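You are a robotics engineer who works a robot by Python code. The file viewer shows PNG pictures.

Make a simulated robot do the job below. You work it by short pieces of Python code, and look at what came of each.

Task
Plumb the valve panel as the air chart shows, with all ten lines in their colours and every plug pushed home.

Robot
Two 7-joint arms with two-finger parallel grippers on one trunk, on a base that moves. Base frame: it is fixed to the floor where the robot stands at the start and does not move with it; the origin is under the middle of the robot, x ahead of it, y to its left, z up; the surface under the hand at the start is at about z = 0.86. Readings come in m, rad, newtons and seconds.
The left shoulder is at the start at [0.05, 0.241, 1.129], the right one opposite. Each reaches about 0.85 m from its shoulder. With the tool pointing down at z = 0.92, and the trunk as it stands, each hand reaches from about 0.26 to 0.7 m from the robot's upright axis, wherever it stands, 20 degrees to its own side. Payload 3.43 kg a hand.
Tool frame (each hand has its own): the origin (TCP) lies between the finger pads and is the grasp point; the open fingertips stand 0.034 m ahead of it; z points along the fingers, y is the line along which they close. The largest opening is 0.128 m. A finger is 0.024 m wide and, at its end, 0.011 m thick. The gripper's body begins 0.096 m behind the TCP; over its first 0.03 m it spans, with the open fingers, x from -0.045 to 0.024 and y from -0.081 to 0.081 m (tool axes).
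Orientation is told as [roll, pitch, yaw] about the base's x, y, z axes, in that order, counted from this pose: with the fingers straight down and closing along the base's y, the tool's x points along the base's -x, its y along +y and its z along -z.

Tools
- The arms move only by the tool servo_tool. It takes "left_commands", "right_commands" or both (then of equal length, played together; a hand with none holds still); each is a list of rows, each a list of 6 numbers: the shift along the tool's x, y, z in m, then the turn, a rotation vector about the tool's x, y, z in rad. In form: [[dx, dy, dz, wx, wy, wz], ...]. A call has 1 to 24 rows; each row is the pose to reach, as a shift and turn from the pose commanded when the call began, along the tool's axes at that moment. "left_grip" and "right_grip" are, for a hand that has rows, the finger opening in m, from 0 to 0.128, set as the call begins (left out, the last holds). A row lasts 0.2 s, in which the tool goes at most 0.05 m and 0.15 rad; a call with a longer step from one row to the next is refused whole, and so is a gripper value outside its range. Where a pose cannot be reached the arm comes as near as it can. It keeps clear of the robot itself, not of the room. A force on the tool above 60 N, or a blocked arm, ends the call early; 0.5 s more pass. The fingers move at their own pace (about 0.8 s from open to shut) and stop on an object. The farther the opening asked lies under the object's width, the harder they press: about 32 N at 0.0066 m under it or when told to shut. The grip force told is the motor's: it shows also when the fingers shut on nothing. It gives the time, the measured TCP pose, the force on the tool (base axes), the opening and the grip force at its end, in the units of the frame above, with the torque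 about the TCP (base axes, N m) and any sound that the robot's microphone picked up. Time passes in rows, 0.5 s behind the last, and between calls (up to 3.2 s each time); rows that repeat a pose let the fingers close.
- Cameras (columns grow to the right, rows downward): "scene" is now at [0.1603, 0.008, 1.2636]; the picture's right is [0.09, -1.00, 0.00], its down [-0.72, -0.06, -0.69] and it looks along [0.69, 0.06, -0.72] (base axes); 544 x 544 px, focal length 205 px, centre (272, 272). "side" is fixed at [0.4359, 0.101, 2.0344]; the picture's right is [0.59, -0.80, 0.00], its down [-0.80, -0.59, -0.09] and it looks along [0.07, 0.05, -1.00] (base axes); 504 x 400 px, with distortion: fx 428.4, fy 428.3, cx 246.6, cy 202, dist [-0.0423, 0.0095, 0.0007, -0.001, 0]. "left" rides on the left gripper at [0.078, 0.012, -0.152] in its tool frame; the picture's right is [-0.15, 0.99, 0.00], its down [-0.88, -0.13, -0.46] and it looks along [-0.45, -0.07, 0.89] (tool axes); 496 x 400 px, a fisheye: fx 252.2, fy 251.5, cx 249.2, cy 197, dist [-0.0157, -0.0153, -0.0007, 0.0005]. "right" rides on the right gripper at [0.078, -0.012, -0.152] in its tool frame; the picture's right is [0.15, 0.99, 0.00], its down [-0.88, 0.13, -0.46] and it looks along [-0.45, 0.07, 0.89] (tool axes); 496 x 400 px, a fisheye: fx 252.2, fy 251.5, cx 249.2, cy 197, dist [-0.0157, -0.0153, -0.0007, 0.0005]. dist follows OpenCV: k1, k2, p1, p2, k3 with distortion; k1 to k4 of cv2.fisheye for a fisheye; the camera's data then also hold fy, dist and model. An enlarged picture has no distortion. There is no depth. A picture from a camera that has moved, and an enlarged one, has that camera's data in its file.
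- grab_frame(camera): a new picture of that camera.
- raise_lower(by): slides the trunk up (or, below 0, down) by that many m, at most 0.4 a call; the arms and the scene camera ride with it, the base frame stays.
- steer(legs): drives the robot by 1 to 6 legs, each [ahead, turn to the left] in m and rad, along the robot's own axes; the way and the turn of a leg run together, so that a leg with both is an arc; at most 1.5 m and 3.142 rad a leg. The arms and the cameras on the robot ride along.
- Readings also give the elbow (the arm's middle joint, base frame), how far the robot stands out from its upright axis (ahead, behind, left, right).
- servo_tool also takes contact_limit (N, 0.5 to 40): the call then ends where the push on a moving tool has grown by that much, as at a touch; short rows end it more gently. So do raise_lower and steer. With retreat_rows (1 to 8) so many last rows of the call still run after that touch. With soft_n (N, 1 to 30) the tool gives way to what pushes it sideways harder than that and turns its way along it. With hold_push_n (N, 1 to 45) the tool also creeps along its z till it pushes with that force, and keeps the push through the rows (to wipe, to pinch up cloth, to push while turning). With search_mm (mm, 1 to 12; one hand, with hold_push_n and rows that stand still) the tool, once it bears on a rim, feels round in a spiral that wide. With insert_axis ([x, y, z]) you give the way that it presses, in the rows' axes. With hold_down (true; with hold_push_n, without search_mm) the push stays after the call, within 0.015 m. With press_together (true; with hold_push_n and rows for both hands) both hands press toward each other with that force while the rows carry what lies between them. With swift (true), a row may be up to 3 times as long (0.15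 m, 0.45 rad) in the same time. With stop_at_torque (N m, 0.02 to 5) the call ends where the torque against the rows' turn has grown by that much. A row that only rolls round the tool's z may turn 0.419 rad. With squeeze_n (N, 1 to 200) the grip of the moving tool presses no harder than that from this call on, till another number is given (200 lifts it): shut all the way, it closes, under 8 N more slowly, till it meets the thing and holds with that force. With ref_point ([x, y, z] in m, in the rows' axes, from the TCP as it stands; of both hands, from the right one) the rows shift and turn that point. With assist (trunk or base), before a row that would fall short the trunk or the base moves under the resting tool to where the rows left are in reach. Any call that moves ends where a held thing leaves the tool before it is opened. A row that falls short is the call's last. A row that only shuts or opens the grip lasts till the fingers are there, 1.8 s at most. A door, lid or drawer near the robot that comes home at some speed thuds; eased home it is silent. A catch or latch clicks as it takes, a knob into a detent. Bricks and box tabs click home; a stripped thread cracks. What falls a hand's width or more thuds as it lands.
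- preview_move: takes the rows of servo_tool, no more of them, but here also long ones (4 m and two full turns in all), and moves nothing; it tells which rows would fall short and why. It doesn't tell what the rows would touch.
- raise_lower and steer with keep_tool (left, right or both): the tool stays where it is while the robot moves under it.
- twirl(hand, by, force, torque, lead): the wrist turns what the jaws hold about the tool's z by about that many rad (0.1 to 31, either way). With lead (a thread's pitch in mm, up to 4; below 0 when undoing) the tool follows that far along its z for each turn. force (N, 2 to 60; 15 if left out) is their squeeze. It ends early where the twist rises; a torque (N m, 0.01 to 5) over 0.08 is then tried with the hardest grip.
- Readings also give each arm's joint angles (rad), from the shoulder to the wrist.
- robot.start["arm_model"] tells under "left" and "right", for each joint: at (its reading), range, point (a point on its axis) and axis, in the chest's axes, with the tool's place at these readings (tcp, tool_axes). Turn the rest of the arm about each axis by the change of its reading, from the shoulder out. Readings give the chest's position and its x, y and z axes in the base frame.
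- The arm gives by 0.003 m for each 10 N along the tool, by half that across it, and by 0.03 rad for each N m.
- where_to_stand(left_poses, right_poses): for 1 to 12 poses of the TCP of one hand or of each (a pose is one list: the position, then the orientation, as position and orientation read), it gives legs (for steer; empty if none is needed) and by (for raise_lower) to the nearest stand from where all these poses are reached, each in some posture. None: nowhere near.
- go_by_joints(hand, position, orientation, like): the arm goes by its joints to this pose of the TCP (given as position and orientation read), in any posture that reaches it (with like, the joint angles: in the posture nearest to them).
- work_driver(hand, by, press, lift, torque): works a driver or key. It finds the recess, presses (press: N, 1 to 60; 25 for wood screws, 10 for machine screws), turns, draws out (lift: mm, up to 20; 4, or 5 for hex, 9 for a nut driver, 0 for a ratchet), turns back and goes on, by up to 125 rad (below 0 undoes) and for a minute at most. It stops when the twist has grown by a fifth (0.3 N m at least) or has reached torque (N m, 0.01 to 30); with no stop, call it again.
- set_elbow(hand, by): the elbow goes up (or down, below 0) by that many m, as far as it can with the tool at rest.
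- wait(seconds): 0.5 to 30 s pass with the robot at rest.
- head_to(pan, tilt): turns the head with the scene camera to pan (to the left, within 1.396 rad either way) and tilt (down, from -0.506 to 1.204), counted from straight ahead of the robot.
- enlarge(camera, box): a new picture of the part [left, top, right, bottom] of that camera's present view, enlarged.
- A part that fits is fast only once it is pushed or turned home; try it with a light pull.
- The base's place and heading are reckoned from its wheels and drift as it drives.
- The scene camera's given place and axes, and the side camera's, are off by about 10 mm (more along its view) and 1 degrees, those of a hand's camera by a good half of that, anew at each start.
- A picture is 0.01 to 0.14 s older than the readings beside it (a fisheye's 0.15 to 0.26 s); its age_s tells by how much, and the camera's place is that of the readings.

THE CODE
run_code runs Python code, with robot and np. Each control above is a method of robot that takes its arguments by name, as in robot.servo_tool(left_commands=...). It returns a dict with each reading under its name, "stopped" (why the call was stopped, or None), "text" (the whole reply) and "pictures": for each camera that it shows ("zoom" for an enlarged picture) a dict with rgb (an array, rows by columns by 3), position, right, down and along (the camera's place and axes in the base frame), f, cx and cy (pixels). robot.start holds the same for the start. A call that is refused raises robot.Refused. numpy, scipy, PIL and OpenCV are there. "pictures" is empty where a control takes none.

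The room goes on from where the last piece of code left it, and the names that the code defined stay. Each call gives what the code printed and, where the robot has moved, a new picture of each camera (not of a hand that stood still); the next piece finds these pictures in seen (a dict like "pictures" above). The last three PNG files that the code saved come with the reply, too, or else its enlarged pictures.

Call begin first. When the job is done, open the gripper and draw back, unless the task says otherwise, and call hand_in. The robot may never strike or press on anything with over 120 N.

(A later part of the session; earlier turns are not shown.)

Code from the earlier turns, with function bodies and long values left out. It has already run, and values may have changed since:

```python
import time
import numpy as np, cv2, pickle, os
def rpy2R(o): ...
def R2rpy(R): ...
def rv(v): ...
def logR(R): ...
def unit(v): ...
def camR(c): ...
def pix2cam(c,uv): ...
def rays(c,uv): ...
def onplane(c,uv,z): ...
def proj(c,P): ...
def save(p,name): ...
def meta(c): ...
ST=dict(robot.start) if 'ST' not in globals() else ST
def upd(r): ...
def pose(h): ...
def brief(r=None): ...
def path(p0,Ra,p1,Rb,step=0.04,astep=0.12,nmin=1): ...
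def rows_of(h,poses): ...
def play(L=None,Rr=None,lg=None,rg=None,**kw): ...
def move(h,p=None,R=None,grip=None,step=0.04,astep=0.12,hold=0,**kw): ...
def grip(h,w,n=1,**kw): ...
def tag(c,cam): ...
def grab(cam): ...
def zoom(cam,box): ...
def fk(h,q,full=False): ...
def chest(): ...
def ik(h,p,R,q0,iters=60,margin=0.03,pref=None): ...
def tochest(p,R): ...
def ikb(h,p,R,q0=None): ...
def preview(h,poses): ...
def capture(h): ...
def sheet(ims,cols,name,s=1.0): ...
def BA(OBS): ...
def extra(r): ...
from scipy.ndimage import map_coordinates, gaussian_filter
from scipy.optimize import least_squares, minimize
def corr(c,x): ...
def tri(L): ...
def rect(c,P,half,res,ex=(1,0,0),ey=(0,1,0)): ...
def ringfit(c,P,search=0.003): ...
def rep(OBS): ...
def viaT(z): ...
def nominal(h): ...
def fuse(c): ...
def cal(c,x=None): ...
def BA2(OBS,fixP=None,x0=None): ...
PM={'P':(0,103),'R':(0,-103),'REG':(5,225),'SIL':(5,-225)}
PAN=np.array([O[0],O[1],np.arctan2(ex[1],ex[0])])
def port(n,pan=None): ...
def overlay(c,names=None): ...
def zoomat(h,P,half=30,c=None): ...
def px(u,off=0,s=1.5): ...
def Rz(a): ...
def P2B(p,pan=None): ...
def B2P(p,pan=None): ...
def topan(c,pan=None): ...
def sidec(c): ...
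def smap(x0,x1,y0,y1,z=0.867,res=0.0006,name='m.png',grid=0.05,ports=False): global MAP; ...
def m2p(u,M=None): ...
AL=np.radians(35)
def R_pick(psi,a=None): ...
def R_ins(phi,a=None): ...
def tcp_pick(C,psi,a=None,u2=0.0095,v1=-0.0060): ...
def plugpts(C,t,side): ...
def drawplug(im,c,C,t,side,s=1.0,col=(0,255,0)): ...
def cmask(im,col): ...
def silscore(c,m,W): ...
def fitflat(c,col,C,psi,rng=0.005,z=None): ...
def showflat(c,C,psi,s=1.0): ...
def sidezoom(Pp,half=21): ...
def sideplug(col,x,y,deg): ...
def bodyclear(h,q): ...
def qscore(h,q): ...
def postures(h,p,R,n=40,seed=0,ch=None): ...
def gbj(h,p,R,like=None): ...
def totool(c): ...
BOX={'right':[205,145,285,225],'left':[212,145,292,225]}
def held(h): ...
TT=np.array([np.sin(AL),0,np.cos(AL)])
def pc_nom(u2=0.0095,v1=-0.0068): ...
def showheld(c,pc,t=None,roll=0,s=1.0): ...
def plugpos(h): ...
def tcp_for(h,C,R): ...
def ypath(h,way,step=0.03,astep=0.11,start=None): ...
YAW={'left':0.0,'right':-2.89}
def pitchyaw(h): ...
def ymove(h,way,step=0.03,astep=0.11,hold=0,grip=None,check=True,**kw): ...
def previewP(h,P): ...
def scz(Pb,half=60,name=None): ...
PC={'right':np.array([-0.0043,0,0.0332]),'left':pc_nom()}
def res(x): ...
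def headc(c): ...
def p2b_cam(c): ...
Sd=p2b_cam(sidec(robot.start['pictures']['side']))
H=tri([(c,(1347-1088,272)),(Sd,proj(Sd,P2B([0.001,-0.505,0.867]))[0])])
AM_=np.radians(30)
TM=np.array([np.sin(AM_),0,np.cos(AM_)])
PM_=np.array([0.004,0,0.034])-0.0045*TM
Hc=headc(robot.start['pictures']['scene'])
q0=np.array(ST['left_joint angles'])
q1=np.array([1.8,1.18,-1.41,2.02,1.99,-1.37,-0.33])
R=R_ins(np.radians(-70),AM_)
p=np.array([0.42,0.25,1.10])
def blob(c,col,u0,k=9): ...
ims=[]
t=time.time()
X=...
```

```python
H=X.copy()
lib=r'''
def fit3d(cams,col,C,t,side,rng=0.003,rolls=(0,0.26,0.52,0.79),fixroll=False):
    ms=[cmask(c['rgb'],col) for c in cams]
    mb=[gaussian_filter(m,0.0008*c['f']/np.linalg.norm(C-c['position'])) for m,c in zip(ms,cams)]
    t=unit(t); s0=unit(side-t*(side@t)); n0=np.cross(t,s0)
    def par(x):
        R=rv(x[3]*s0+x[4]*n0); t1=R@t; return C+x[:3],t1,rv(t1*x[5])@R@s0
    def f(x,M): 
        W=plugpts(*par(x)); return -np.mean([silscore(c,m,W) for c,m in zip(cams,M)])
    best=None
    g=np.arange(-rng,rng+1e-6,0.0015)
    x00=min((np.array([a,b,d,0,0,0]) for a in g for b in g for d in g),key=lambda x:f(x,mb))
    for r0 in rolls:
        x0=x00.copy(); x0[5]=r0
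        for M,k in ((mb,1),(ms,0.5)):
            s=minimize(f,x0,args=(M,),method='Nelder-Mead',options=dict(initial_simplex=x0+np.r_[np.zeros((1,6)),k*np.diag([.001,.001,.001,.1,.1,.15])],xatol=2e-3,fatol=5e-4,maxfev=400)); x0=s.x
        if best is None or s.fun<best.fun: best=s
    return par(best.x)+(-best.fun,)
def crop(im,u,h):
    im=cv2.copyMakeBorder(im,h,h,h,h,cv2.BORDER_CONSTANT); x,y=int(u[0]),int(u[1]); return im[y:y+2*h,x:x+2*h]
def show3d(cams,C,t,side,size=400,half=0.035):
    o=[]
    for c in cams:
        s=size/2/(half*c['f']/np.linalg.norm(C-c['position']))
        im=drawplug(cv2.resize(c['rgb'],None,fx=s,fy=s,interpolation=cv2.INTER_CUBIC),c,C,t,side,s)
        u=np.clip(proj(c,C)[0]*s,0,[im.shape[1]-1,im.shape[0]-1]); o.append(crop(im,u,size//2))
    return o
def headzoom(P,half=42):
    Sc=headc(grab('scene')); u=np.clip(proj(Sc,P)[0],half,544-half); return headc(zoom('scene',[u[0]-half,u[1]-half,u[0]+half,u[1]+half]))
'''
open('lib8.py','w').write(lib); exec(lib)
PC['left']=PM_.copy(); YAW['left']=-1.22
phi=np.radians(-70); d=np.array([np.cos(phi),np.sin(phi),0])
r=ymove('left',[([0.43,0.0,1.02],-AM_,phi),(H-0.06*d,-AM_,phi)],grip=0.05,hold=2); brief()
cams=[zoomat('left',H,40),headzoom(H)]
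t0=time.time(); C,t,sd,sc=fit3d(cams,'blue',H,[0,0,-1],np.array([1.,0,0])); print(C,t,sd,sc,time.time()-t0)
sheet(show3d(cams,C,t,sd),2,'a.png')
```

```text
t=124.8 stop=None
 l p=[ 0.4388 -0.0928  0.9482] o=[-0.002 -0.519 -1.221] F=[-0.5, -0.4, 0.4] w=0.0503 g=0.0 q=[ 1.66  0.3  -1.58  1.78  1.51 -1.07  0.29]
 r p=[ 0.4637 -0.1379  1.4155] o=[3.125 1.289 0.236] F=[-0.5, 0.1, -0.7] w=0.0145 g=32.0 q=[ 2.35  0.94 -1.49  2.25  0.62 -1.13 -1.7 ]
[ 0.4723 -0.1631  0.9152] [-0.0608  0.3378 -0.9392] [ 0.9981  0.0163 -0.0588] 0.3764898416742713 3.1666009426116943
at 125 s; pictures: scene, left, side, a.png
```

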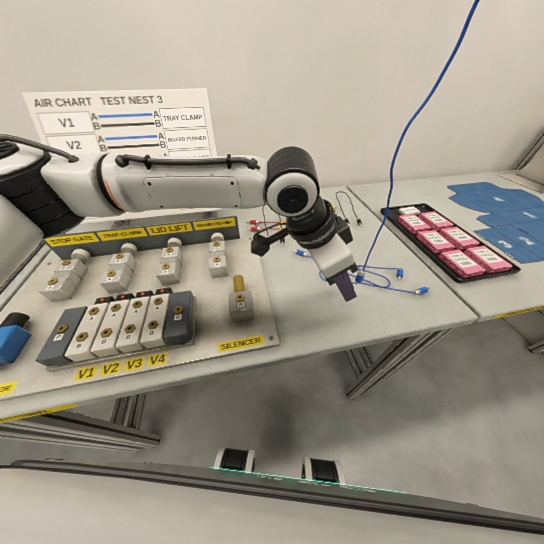

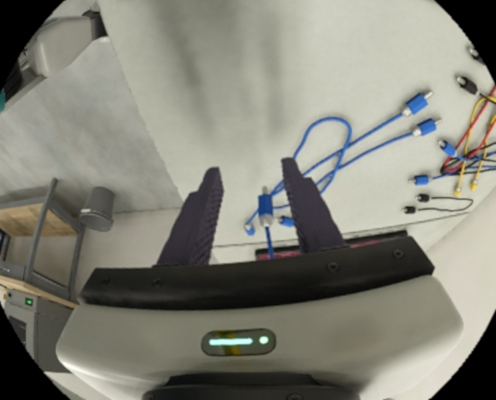

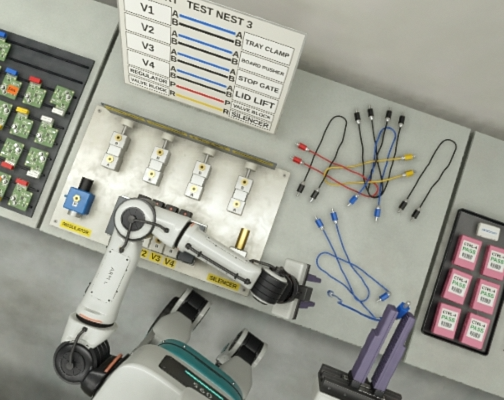

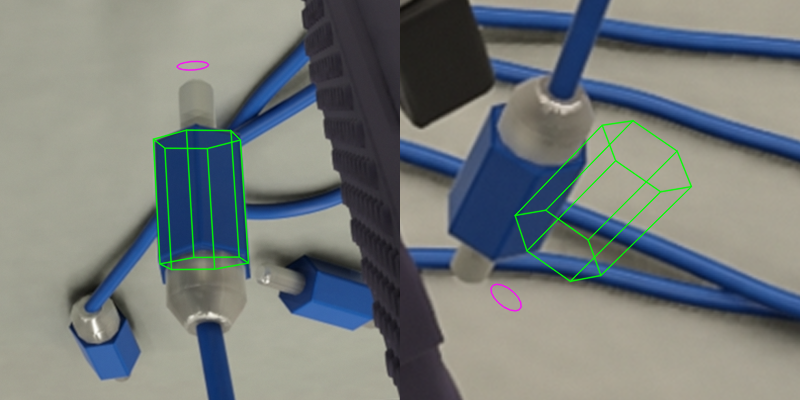

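```python
def blobtri(cams,col,H0):
    L=[]
    for c in cams:
        k=int(0.008*c['f']/np.linalg.norm(H0-c['position']))|1; L.append((c,blob(c,col,proj(c,H0)[0],k)))
    X=tri(L); return X,[np.round(proj(c,X)[0]-u,1) for c,u in L]
H,e=blobtri(cams,'blue',H); print(H,e)
C,t,sd,sc=fit3d(cams,'blue',H,[0,0,-1],np.array([1.,0,0]),0.0015); print(C,t,sd,sc)
sheet(show3d(cams,C,t,sd),2,'a.png')
```

```text
[ 0.4651 -0.1451  0.9231] [array([-7.2, -8.7]), array([ 1.7, -5.1])]
[ 0.4661 -0.1454  0.9267] [ 0.0393  0.0108 -0.9992] [ 0.9653 -0.2586  0.0351] 0.44730013112398953
at 125 s; pictures: a.png
```

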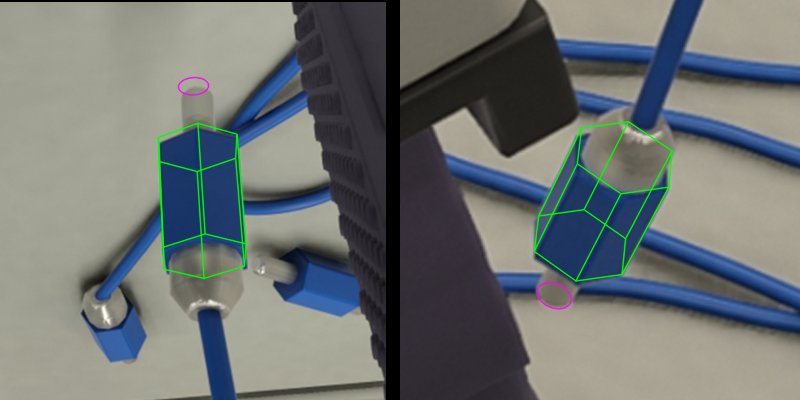

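```python
lib=r'''
def projf(c,P):
    q=(P-c['position'])@c['_R']; return q[:,:2]/q[:,2:]*c['f']+[c['cx'],c['cy']]
_th=np.linspace(0,2*np.pi,16,endpoint=False)
def parts(C,t,side):
    t=unit(t); s=unit(side-t*(side@t)); n=np.cross(t,s); ring=np.cos(_th)[:,None]*s+np.sin(_th)[:,None]*n
    col=np.r_[C-0.011*t+0.0063*ring,C-0.0165*t+0.0063*ring,C-0.0212*t+0.0033*ring]
    stem=np.r_[C+0.011*t+0.0029*ring,C+0.0225*t+0.0029*ring,C+0.0238*t+0.0018*ring]
    return plugpts(C,t,s),col,stem
def hullsd(u,X):
    """approx signed distance (px, + outside) of points X to the hull of u"""
    h=cv2.convexHull(u.astype(np.float32))[:,0].astype(float); e=np.roll(h,-1,0)-h; L=np.linalg.norm(e,axis=1); k=L>1e-3
    n=np.c_[e[:,1],-e[:,0]][k]/L[k,None]; h=h[k]; n*=np.sign(((h-h.mean(0))*n).sum(1))[:,None]
    return (X@n.T-(h*n).sum(1)).max(1)
class View:
    def __init__(s,c,col,C,occ=None,half=0.022):
        s.c=dict(c); s.c['_R']=camR(c); s.ppm=c['f']/np.linalg.norm(C-c['position'])
        m=cmask(c['rgb'],col); u=proj(c,C)[0]; st=max(1.0,0.0004*s.ppm); g=np.arange(-half*s.ppm,half*s.ppm,st)
        X=np.stack(np.meshgrid(u[0]+g,u[1]+g),-1).reshape(-1,2); H,W=m.shape
        ok=(X[:,0]>0)&(X[:,0]<W-1)&(X[:,1]>0)&(X[:,1]<H-1)&(np.linalg.norm(X-u,axis=1)<half*s.ppm)
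        for o in (occ or []): ok&=hullsd(projf(s.c,o),X)>0.0005*s.ppm
        s.X=X[ok]; s.v=2*map_coordinates(m,[s.X[:,1],s.X[:,0]],order=1)-1; s.a=(st/s.ppm)**2/(0.015*0.022)
    def score(s,C,t,side,soft=0.0003):
        hx,col,stem=parts(C,t,side); d=hullsd(projf(s.c,hx),s.X); e=(s.c['position']-C)@t
        if e<-0.011: d=np.maximum(d,-hullsd(projf(s.c,col),s.X))
        if e>0.011: d=np.maximum(d,-hullsd(projf(s.c,stem),s.X))
        return (np.clip(0.5-d/(2*soft*s.ppm),0,1)*s.v).sum()*s.a
def nm(f,x0,st,n=300):
    x0=np.array(x0,float); return minimize(f,x0,method='Nelder-Mead',options=dict(initial_simplex=x0+np.r_[np.zeros((1,len(x0))),np.diag(st)],xatol=1e9,fatol=2e-4,maxfev=n))
def fit3d(cams,col,C,t,side,occ=None,rolls=(0,0.35,0.7),tsd=0.15,psd=None):
    V=[View(c,col,C,occ) for c in cams]; t=unit(t); s0=unit(side-t*(side@t)); n0=np.cross(t,s0)
    def par(x):
        R=rv(x[3]*s0+x[4]*n0); t1=R@t; return C+x[:3],t1,rv(t1*x[5])@R@s0
    def f(x,soft): return -np.mean([v.score(*par(x),soft) for v in V])+0.01*(x[3]**2+x[4]**2)/tsd**2+(0.01*(x[:3]**2).sum()/psd**2 if psd else 0)
    x=nm(lambda y:f(np.r_[y,0,0,0],0.001),np.zeros(3),[.002]*3,80).x; best=None
    for r0 in rolls:
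        s=nm(lambda y:f(y,0.0003),np.r_[x,0,0,r0],[.0007]*3+[.07,.07,.17],220)
        if best is None or s.fun<best.fun: best=s
    best=nm(lambda y:f(y,0.0003),best.x,[.0004]*3+[.03,.03,.08],200)
    return par(best.x)+(-best.fun,)
def drawplug(im,c,C,t,side,s=1.0,col=(0,255,0)):
    hx,cl,stem=parts(C,t,side); f=lambda X:np.round(((proj(c,X)+0.5)*s-0.5)*16).astype(np.int32)
    u=[tuple(int(v) for v in a) for a in f(hx)]
    for k in range(6):
        for a,b in ((k,(k+1)%6),(6+k,6+(k+1)%6),(k,k+6)): cv2.line(im,u[a],u[b],col,1,cv2.LINE_AA,4)
    for X in (cl,stem): cv2.polylines(im,[cv2.convexHull(f(X))],True,(255,0,255),1,cv2.LINE_AA,4)
    return im
def fingers(p,R,w):
    o=[]
    for s in (1,-1):
        o.append(p+np.array([[x,s*y,z] for x in (-0.012,0.012) for y,z in ((w/2+0.0007,0.034),(w/2+0.011,0.034),(w/2+0.0007,-0.09),(w/2+0.022,-0.09))])@R.T)
    return o
'''
open('lib9.py','w').write(lib); exec(lib)
t0=time.time(); C,t,sd,sc=fit3d(cams,'blue',H,[0,0,-1],np.array([1.,0,0])); print(C,t,sd,sc,time.time()-t0)
ims=show3d(cams,C,t,sd)
# approach
r=ymove('left',[(C-0.015*d,-AM_,phi)],step=0.015); r=ymove('left',[(C,-AM_,phi)],step=0.008,hold=2,grip=0.032); brief()
cams=[zoomat('left',C,40),headzoom(C)]
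C2,t2,sd2,sc=fit3d(cams[:1],'blue',C,t,sd,rolls=(0,),psd=0.003); p,R=cams[0]['tp'],cams[0]['tR']; print(C2,t2,sc,R.T@(C2-p),PM_)
sheet(ims+show3d(cams,C2,t2,sd2),4,'a.png')
```

```text
[ 0.466  -0.1455  0.9262] [ 0.0573  0.0054 -0.9983] [ 0.9583 -0.2807  0.0535] 0.7936843982670136 3.8006844520568848
t=126.8 stop=None
 l p=[ 0.4597 -0.1321  0.9535] o=[-0.003 -0.526 -1.219] F=[-0.2, -0.5, -1.0] w=0.0323 g=0.1 q=[ 1.66  0.17 -1.57  1.6   1.54 -1.06  0.24]
 r p=[ 0.464  -0.1382  1.4149] o=[3.127 1.292 0.24 ] F=[0.2, -1.0, -1.3] w=0.0145 g=32.2 q=[ 2.35  0.94 -1.49  2.26  0.61 -1.14 -1.7 ]
[ 0.4657 -0.1452  0.9261] [ 0.049  -0.0063 -0.9988] 0.7497170989817876 [0.0017 0.0007 0.0309] [0.0018 0.     0.0301]
at 127 s; pictures: scene, left, side, a.png
```

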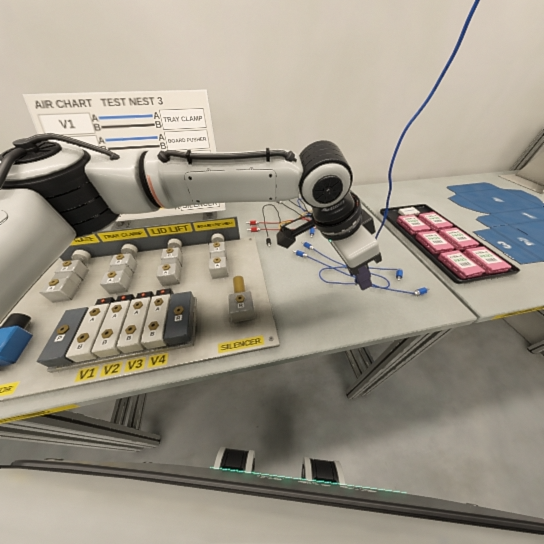

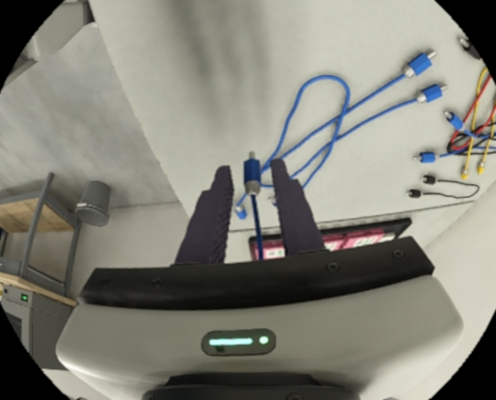

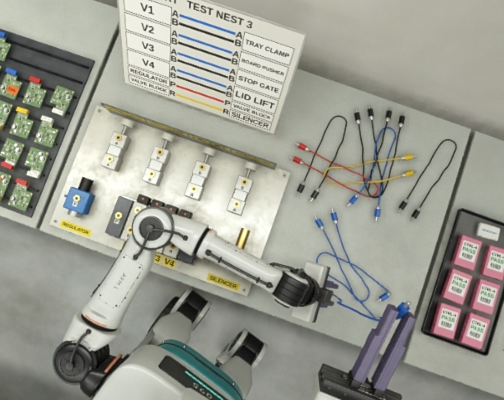

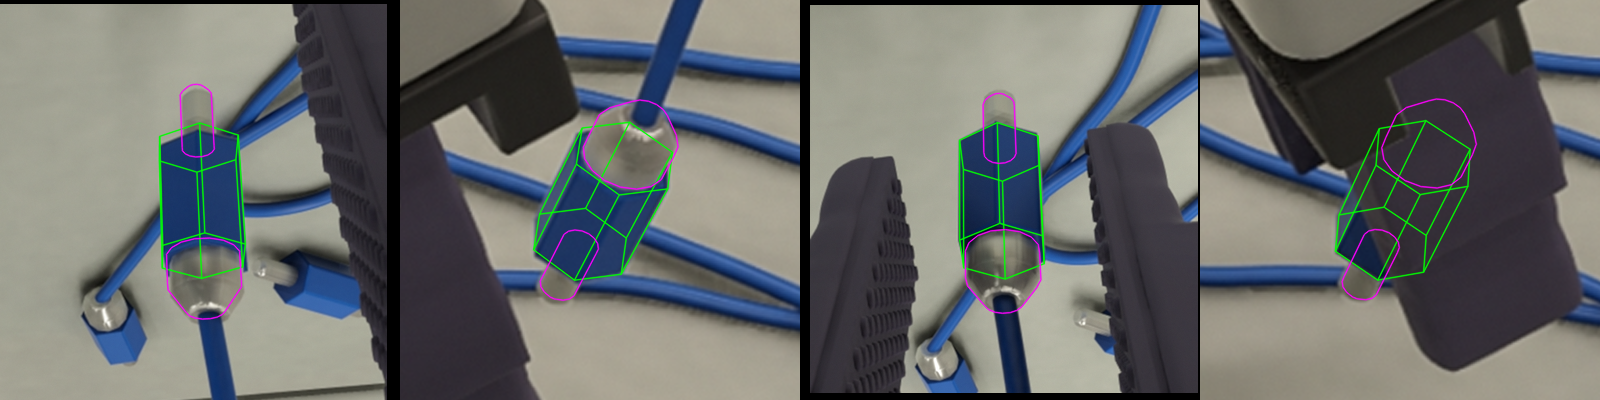

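```python
move('left',pose('left')[0]+[0,0,-0.0007])
r=grip('left',0.0,n=6); extra(r); brief()
TH={'right':TT.copy(),'left':TM.copy()}
hl=held('left')
Cl,tl,sl,sc=fit3d([hl],'blue',PM_,TM,np.array([0,1.,0]),occ=fingers(np.zeros(3),np.eye(3),0.0145),tsd=0.05,psd=0.002); print(Cl,tl,np.degrees(np.arctan2(tl[0],tl[2])),sl,sc)
ims=show3d([hl],Cl,tl,sl)
# slack first
r=ymove('right',[([0.50,-0.22,1.33],1.6,-2.89)],step=0.02)
r=ymove('left',[([0.47,0.02,1.08],-AM_,phi)],step=0.03)
r=ymove('right',[([0.55,-0.24,1.18],1.0,-2.89),([0.55,-0.25,1.12],0.3,-3.5),([0.55,-0.27,1.10],-AL,-4.7)],step=0.02); brief()
hr=held('right')
Cr,tr,sr,sc=fit3d([hr],'blue',PC['right'],TT,np.array([0,1.,0]),occ=fingers(np.zeros(3),np.eye(3),0.0145),tsd=0.05,psd=0.002); print(Cr,tr,np.degrees(np.arctan2(tr[0],tr[2])),sr,sc)
sheet(ims+show3d([hr],Cr,tr,sr),2,'a.png')
```

```text
t=129.4 stop=None
 l p=[ 0.4611 -0.1314  0.952 ] o=[-0.001 -0.519 -1.221] F=[0.7, 0.7, 0.3] w=0.0128 g=32.0 q=[ 1.66  0.16 -1.58  1.59  1.54 -1.07  0.23]
 r p=[ 0.4638 -0.1382  1.4153] o=[3.125 1.29  0.238] F=[-0.6, 0.5, 0.0] w=0.0145 g=31.9 q=[ 2.35  0.94 -1.49  2.25  0.61 -1.13 -1.7 ]
[-0.0001 -0.      0.0297] [ 0.4924 -0.0261  0.87  ] 29.507262083080608 [-0.4306  0.8614  0.2695] 0.6213962558012729
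t=140.5 stop=None
 l p=[0.4647 0.0327 1.1062] o=[ 0.001 -0.525 -1.219] F=[-0.4, -0.4, -0.1] w=0.0126 g=31.7 q=[ 1.85  0.6  -1.35  1.73  1.88 -1.37 -0.01]
 r p=[ 0.5496 -0.2915  1.1244] o=[ 0.001 -0.615  1.58 ] F=[0.2, -0.2, -0.7] w=0.0145 g=31.9 q=[ 1.97  0.77 -1.66  0.89  2.3  -1.77 -1.29]
[-0.0047  0.      0.0332] [ 0.5795 -0.0021  0.815 ] 35.41581273524857 [-0.0012  1.      0.0035] 0.660107015781479
at 140 s; pictures: scene, right, left, side, a.png
```

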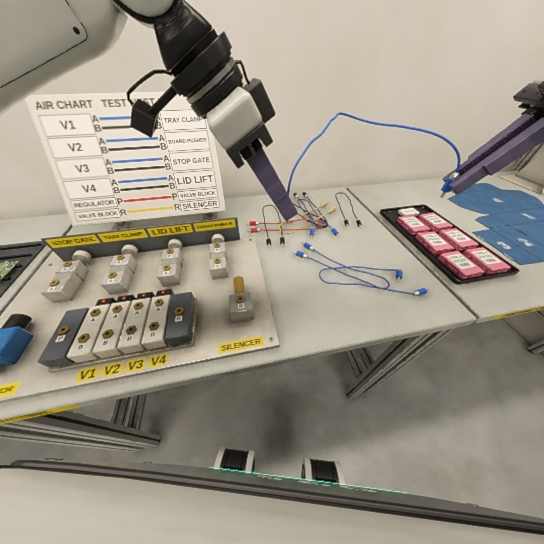

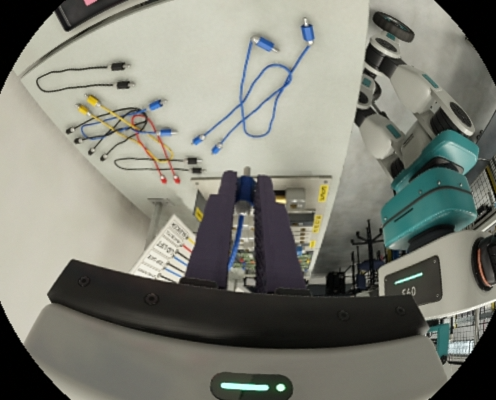

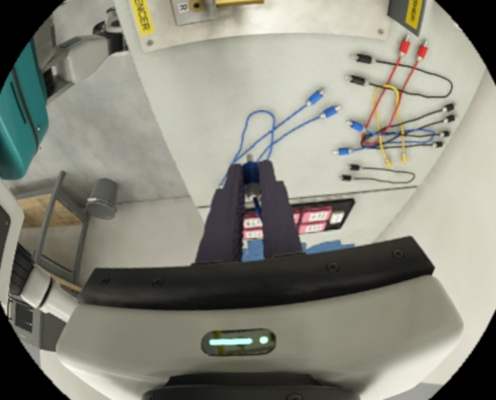

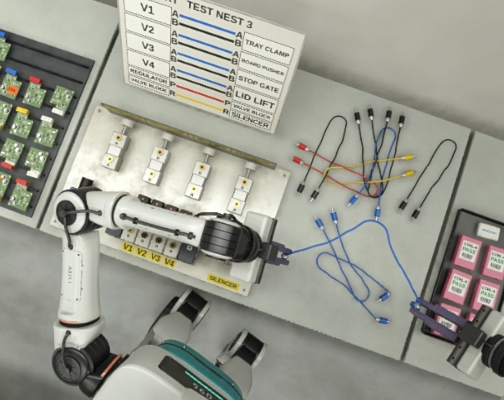

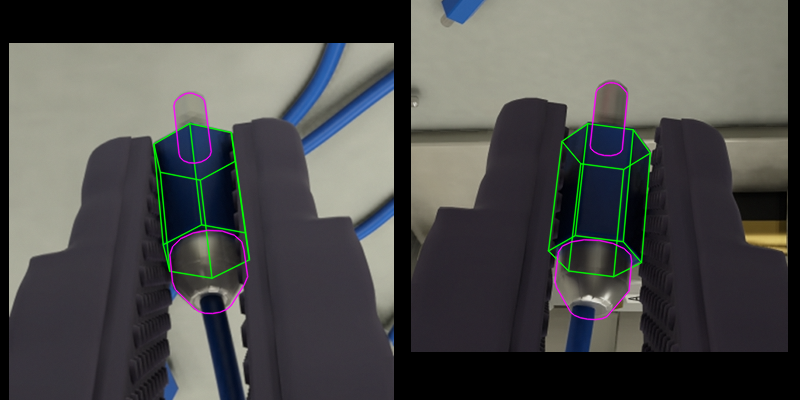

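```python
upd(robot.wait(seconds=2))
def inhand(h,col,show=True):
    hc=cal(zoom(h,BOX[h])); p,R=hc['tp'],hc['tR']; C=p+R@PC[h]; hd=headzoom(C,30)
    occ=fingers(p,R,ST[h+'_gripper_width']+0.0012)
    w=ST[h+'_gripper_width']; roll=0 if w>0.0138 else np.pi/6
    return [hc,hd],C,R@TH[h],R@rv(TH[h]*roll)@np.array([0,1.,0])
PC['left']=np.array([0.0005,0,0.0298]); PC['right']=np.array([-0.0047,0,0.0332])
ims=[]
for h in ('left','right'):
    cams,C,t,sd=inhand(h,'blue'); ims+=show3d(cams,C,t,sd,half=0.03)
sheet(ims,4,'a.png')
```

```text
at 143 s; pictures: scene, side, a.png
```

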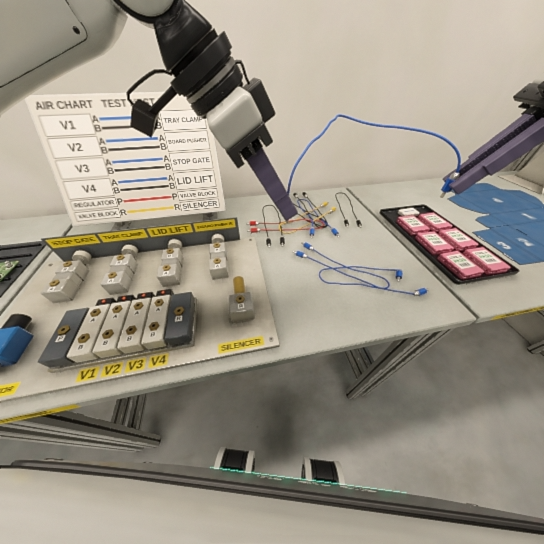

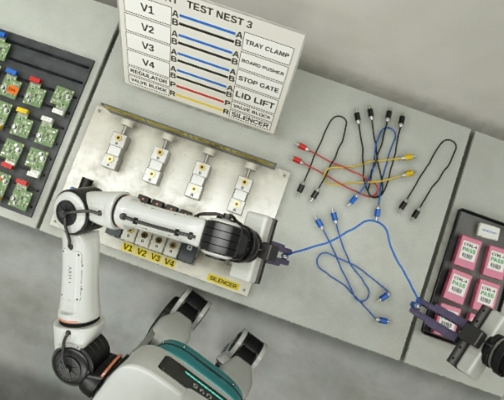

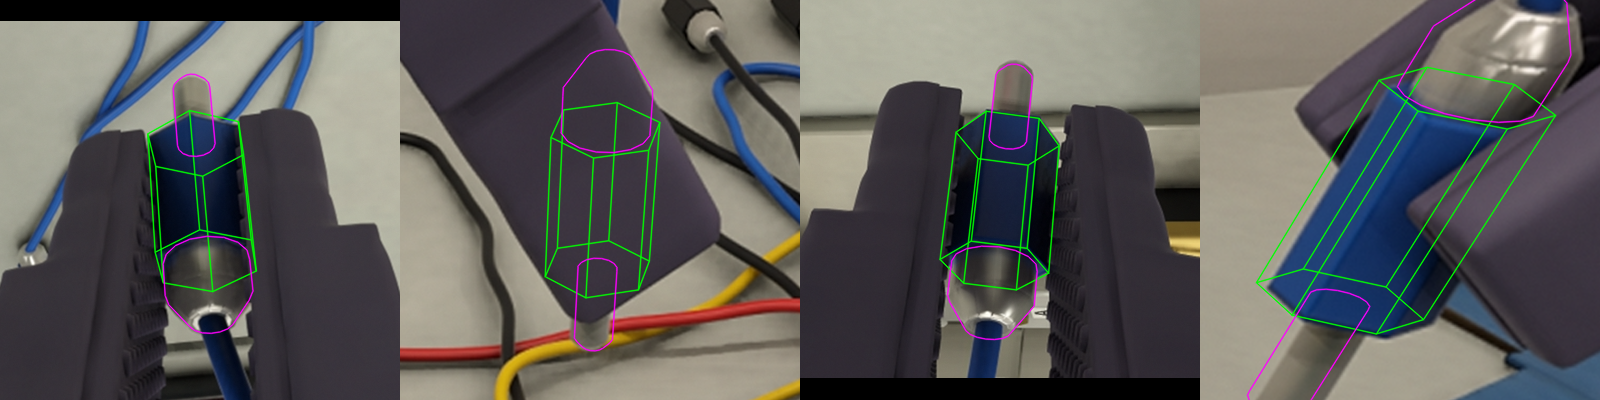

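```python
lib=r'''
def turn(a,ahead=0.0):
    r=upd(robot.steer(legs=[[float(ahead),float(a)]])); extra(r)
    for h in YAW: YAW[h]+=a
    print('base',ST['robot x, y, heading'],'in panel',B2P(ST['robot x, y, heading'][:2]+[0]),np.degrees(ST['robot x, y, heading'][2]-PAN[2]).round(1),r['stopped']); return r
def fitpan(c,names,search=0.004,show=True,apply=True):
    global PAN
    A=[];B=[]
    for n in names:
        u=proj(c,port(n))[0]; H,W=c['rgb'].shape[:2]
        if not(12<u[0]<W-12 and 12<u[1]<H-12): continue
        Q,uv,s=ringfit(c,port(n),search); A.append(np.array(PM[n])/1000); B.append(Q[:2])
    A=np.array(A);B=np.array(B)
    def res(x): return np.r_[((A@Rz(x[2])[:2,:2].T+x[:2]-B)/0.0003).ravel(),(x[2]-PAN[2])/0.02]
    d=np.median(B-(A@Rz(PAN[2])[:2,:2].T+PAN[:2]),0)
    s=least_squares(res,PAN+np.r_[d,0],loss='cauchy',x_scale=1e-3); e=np.linalg.norm(s.fun[:-1].reshape(-1,2),axis=1)*0.3
    print('panel shift',((s.x-PAN)*1000).round(1),'resid mm',e.round(1))
    if apply: PAN=s.x
    return s.x
'''
open('lib10.py','w').write(lib); exec(lib)
turn(0.47); brief()
c=headc(zoom('scene',[170,220,380,430])); save(overlay(c),'a.png')
```

```text
base [0.0006, -0.0025, 0.461] in panel [-0.4082 -0.2162  0.    ] 9.9 None
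t=144.4 stop=None
 l p=[0.4018 0.2363 1.1065] o=[ 0.005 -0.522 -0.758] F=[0.0, -0.1, 0.3] w=0.0126 g=32.1 q=[ 1.85  0.6  -1.35  1.73  1.88 -1.38 -0.01]
 r p=[ 0.6216 -0.0171  1.1256] o=[-0.006 -0.614  2.039] F=[0.6, -0.7, -0.5] w=0.0145 g=31.6 q=[ 1.97  0.78 -1.66  0.91  2.3  -1.76 -1.28]
at 144 s; pictures: scene, right, left, side, a.png
```

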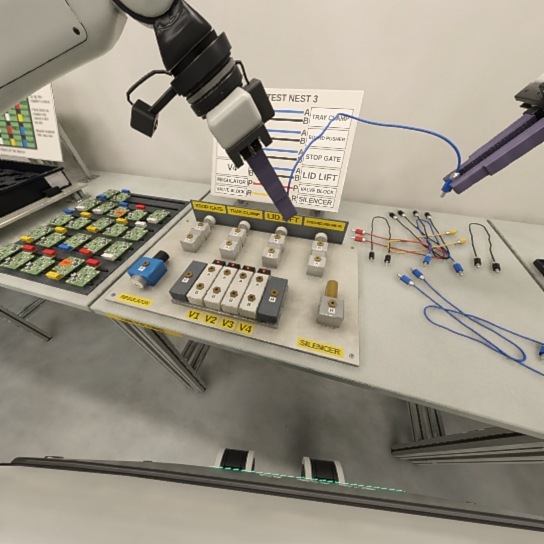

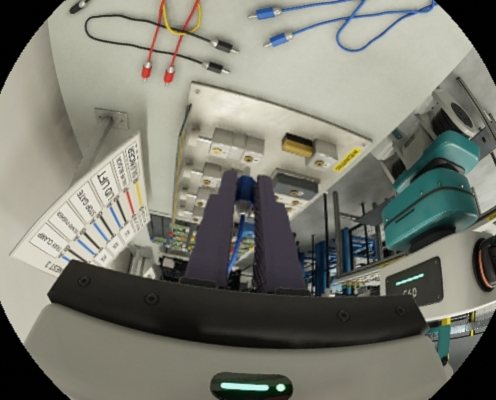

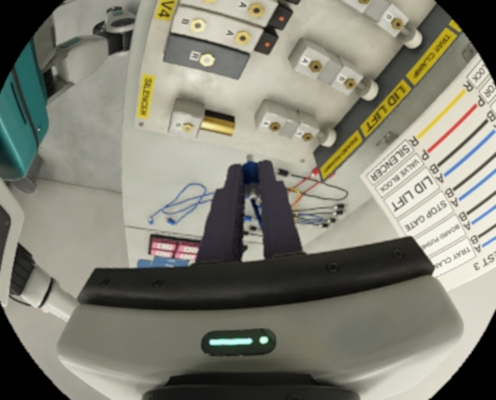

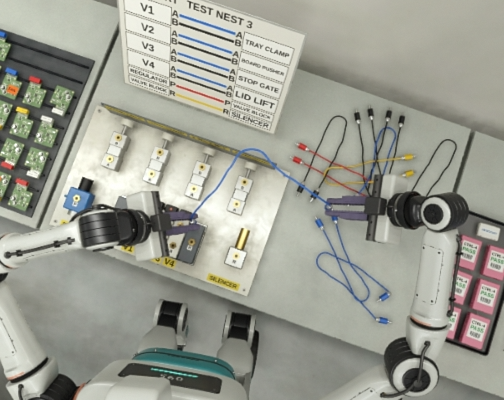

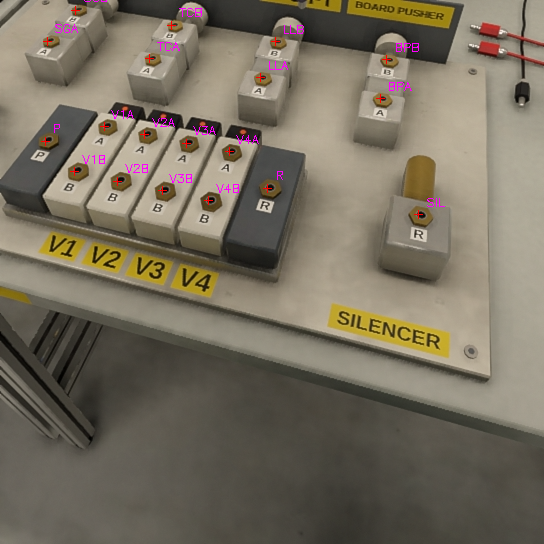

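```python
c=headc(zoom('scene',[170,215,350,335])); fitpan(c,list(PM),0.005)
lib=r'''
TIP=0.0236
def R_hold(h,phi):
    """tool orientation that makes the held plug vertical; phi in base frame"""
    t=TH[h]; a=np.arctan2(t[0],t[2]); R=R_ins(phi,a); v=R@t; w=np.cross(v,[0,0,-1.]); return rv(w)@R
def above(n,dz): return port(n)+[0,0,TIP+dz]
def alpha(h): return np.arctan2(TH[h][0],TH[h][2])
def pyaw(h,deg):
    a=np.radians(deg)+PAN[2]; return a+2*np.pi*np.round((YAW[h]-a)/2/np.pi)
def aimview(h,n,col=None,size=500):
    hc=cal(zoom(h,BOX[h])); p,R=hc['tp'],hc['tR']; C=p+R@PC[h]; t=R@TH[h]; tip=C+TIP*t
    w=ST[h+'_gripper_width']; sd=R@rv(TH[h]*(0 if w>0.0138 else np.pi/6))@np.array([0,1.,0])
    hd=headzoom(C+0.015*t,22); ims=[]
    for c in (hc,hd):
        s=size/2/(0.032*c['f']/np.linalg.norm(C-c['position']))
        im=cv2.resize(c['rgb'],None,fx=s,fy=s,interpolation=cv2.INTER_CUBIC); f=lambda X:np.round(((proj(c,X)+0.5)*s-0.5)*16).astype(np.int32)
        cv2.polylines(im,[cv2.convexHull(f(parts(C,t,sd)[2]))],True,(255,0,255),1,cv2.LINE_AA,4)
        cv2.polylines(im,[f(port(n)+0.0035*np.c_[np.cos(_th),np.sin(_th),0*_th])],True,(0,255,0),1,cv2.LINE_AA,4)
        ims.append(crop(im,np.clip(proj(c,C+0.018*t)[0]*s,0,[im.shape[1]-1,im.shape[0]-1]),size//2))
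    d=tip-port(n); print(h,n,'tip-port mm (panel axes)',(Rz(-PAN[2])@d*1000).round(1),'tilt deg',np.degrees((Rz(-PAN[2])@t)[:2]).round(1))
    return ims,hc,hd
'''
open('lib11.py','w').write(lib); exec(lib)
r=ymove('left',[(P2B([0.04,0.06,1.05]),-alpha('left'),pyaw('left',-80))],step=0.025)
r=ymove('right',[(above('BPA',0.08),-alpha('right'),pyaw('right',90))],step=0.025)
r=ymove('left',[(P2B([0.04,0.12,1.02]),-alpha('left'),pyaw('left',-80))],step=0.025)
r=ymove('right',[(above('BPA',0.008),-alpha('right'),pyaw('right',90))],step=0.02,hold=2); brief()
ims,hc,hd=aimview('right','BPA'); sheet(ims,2,'a.png')
```

```text
panel shift [ 2.  -1.4 -5.7] resid mm [0.  0.  0.1 0.1 0.  0.  0.1 0.1 0.  0.  0.1 0.1 0.1 0.1 0.1 0.1 0.  0.  0.1]
t=151.5 stop=None
 l p=[0.3331 0.4587 1.0472] o=[-0.002 -0.525 -1.113] F=[1.0, 0.1, -1.0] w=0.0126 g=31.7 q=[ 1.66  0.97 -1.3   1.41  2.04 -1.66 -1.02]
 r p=[0.5159 0.1629 0.9709] o=[-0.005 -0.61   1.854] F=[0.0, 0.4, -0.3] w=0.0145 g=31.9 q=[ 1.8   0.7  -1.78  1.56  2.1  -1.   -0.67]
right BPA tip-port mm (panel axes) [-0.5  0.8  9. ] tilt deg [ 0.2 -0.1]
at 152 s; pictures: scene, right, left, side, a.png
```

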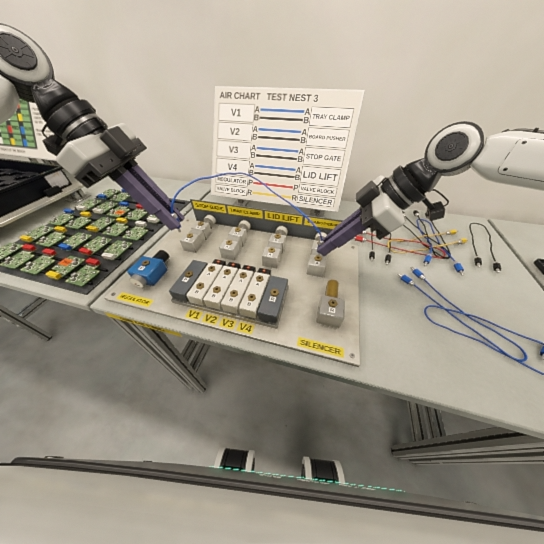

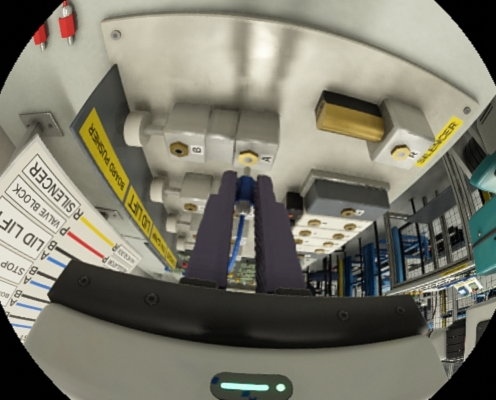

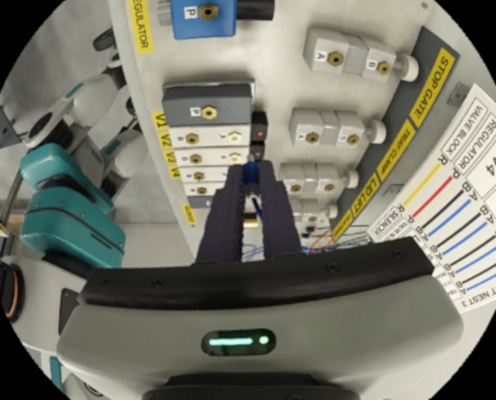

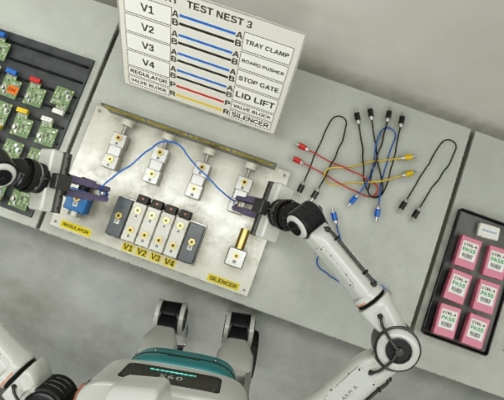

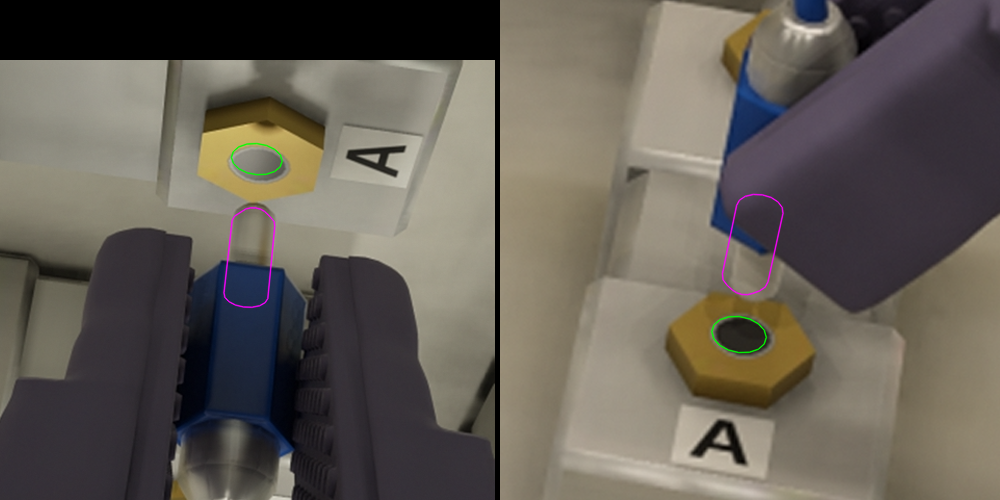

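```python
def depth(h,n): 
    p,R=pose(h); return (port(n)[2]-(p+R@(PC[h]+TIP*TH[h]))[2])*1000
p0=pose('right')[0]
r=move('right',p0+Rz(PAN[2])@[0.0003,0,-0.022],step=0.001,contact_limit=6); print('depth',depth('right','BPA'),ST['right_wrist_force'],ST['right_ft_torque'])
ims,hc,hd=aimview('right','BPA'); sheet(ims,2,'a.png')
```

```text
>> stopped in row 21 (right hand): the force on the tool changed by as much as was asked; the commanded pose now lies on the row's line, as far along as the tool got
STOPPED stopped in row 21 (right hand): the force on the tool changed by as much as was asked; the commanded pose now lies on the row's line, as far along as the tool got
  off by 0.0068 m 0.000 rad
depth 6.419290075450834 [0.1, -0.2, 0.4] [0.04, -0.03, -0.01]
right BPA tip-port mm (panel axes) [-0.3  0.9 -6.4] tilt deg [ 0.2 -0.1]
at 156 s; pictures: scene, right, side, a.png
```

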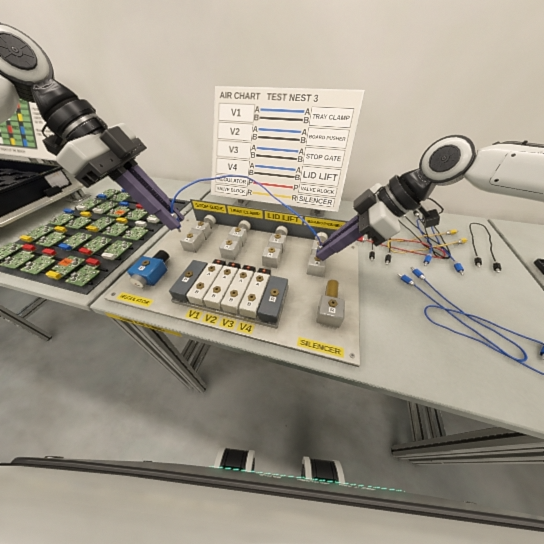

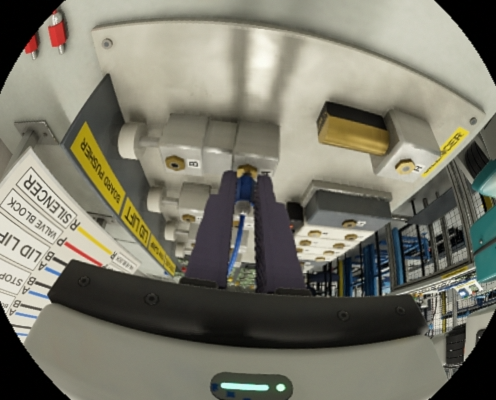

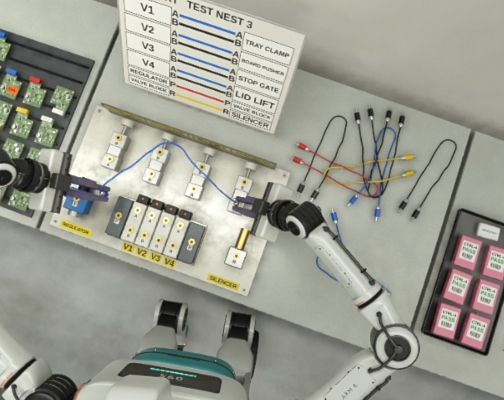

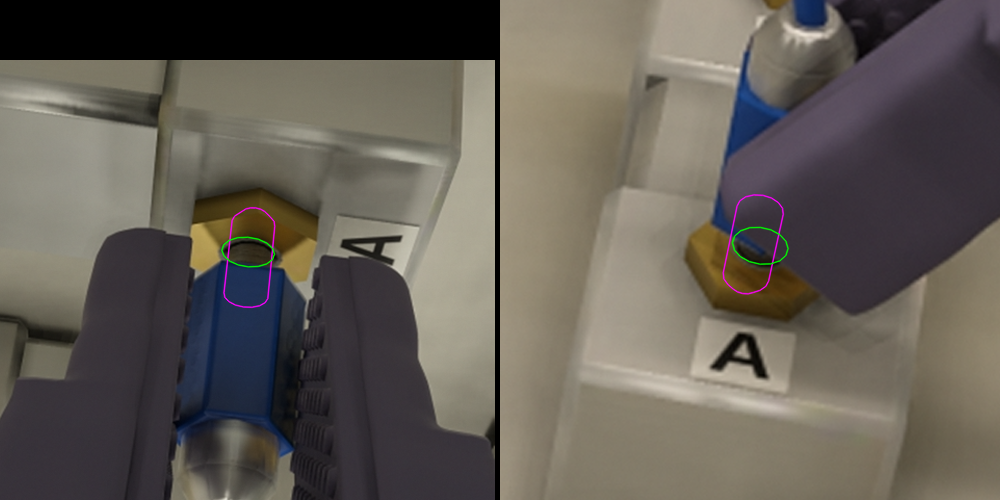

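```python
p0=pose('right')[0]
r=move('right',p0+[0,0,-0.014],step=0.001,contact_limit=20); print('depth',depth('right','BPA'),ST['right_wrist_force'],ST['right_ft_torque']); print(r.keys())
ims,hc,hd=aimview('right','BPA'); sheet(ims,2,'a.png')
```

```text
>> heard: snap
  off by 0.0083 m 0.014 rad
depth 11.818684629035015 [0.0, -2.6, 11.6] [0.11, 0.09, 0.06]
dict_keys(['stopped', 'text', 'time_s', 'left_position', 'left_orientation', 'left_wrist_force', 'left_ft_torque', 'left_gripper_width', 'left_grip_force', 'left_joint angles', 'left_elbow', 'right_position', 'right_orientation', 'right_wrist_force', 'right_ft_torque', 'right_gripper_width', 'right_grip_force', 'right_joint angles', 'right_elbow', "right joints allow a turn about the tool's z of", 'trunk travel left (down, up)', 'robot x, y, heading', 'stands out', 'chest position', 'chest axes', 'head pan, tilt', 'heard', 'pictures'])
right BPA tip-port mm (panel axes) [ -0.8  -0.2 -12.5] tilt deg [0.  0.7]
at 160 s; pictures: scene, right, side, a.png
```

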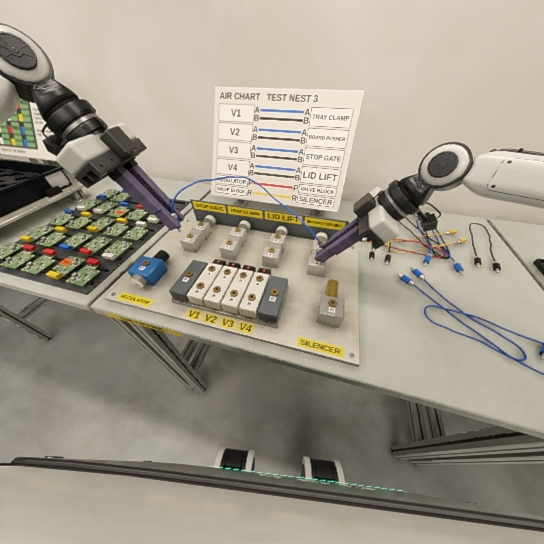

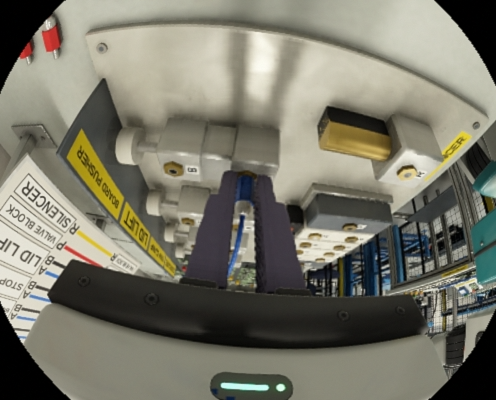

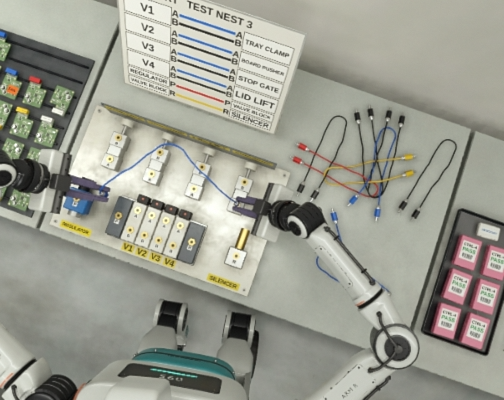

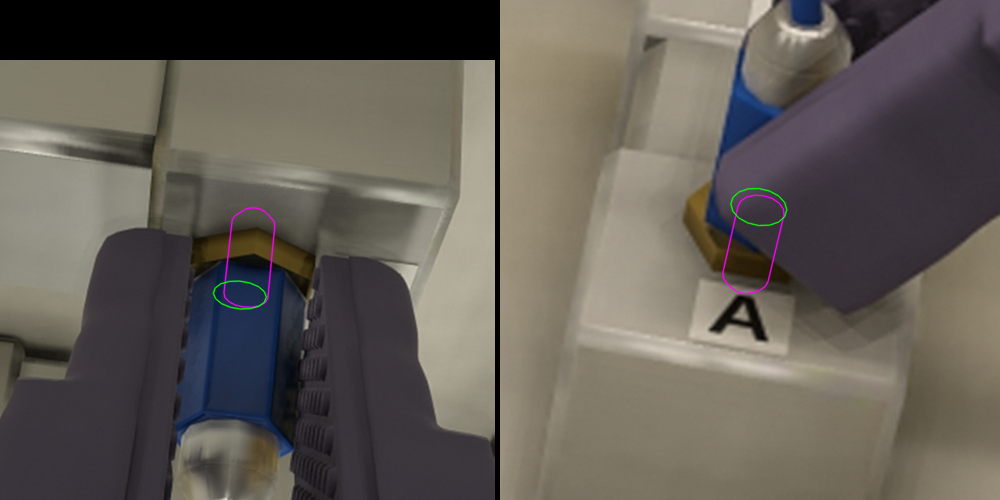

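```python
def rel(h,d,n=1,hold=0,**kw):
    R=pose(h)[1]; v=R.T@np.asarray(d,float); rows=[[float(x) for x in np.r_[v*k/n,0,0,0]] for k in range(1,n+1)]; rows+=[rows[-1]]*hold
    r=upd(robot.servo_tool(**{h+'_commands':rows},**kw)); extra(r); return r
r=rel('right',[0,0,0.008],4,3); print('depth',depth('right','BPA'),ST['right_wrist_force'])
r=rel('right',[0,0,0.003],3,3); print('depth',depth('right','BPA'),ST['right_wrist_force'])
r=rel('right',[0,0,-0.003],3,3); print('depth',depth('right','BPA'),ST['right_wrist_force'])
grip('right',0.028,3)
p,R=pose('right'); rel('right',-R[:,2]*0.04+Rz(PAN[2])@[0,-0.02,0],4)
rel('right',Rz(PAN[2])@[0,-0.06,0.0],3)
a=zoomat('right',port('BPA')+[0,0,0.015],30); b=headzoom(port('BPA')+[0,0,0.015],22)
sheet([a['rgb'],b['rgb']],2,'a.png'); brief()
```

```text
depth 11.81948383461895 [1.8, -1.8, 0.4]
depth 12.864658158647124 [1.0, -1.1, -7.5]
depth 12.819290075450795 [-0.8, -0.6, -1.5]
t=167.1 stop=None
 l p=[0.3311 0.4593 1.0463] o=[-0.002 -0.525 -1.113] F=[0.7, -0.3, -0.3] w=0.0126 g=32.0 q=[ 1.66  0.97 -1.3   1.41  2.04 -1.66 -1.02]
 r p=[0.5441 0.064  0.9814] o=[ 0.003 -0.613  1.849] F=[0.5, 0.2, 0.5] w=0.0284 g=0.1 q=[ 1.79  0.96 -1.72  1.61  2.14 -1.15 -0.83]
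at 167 s; pictures: scene, right, side, a.png
```

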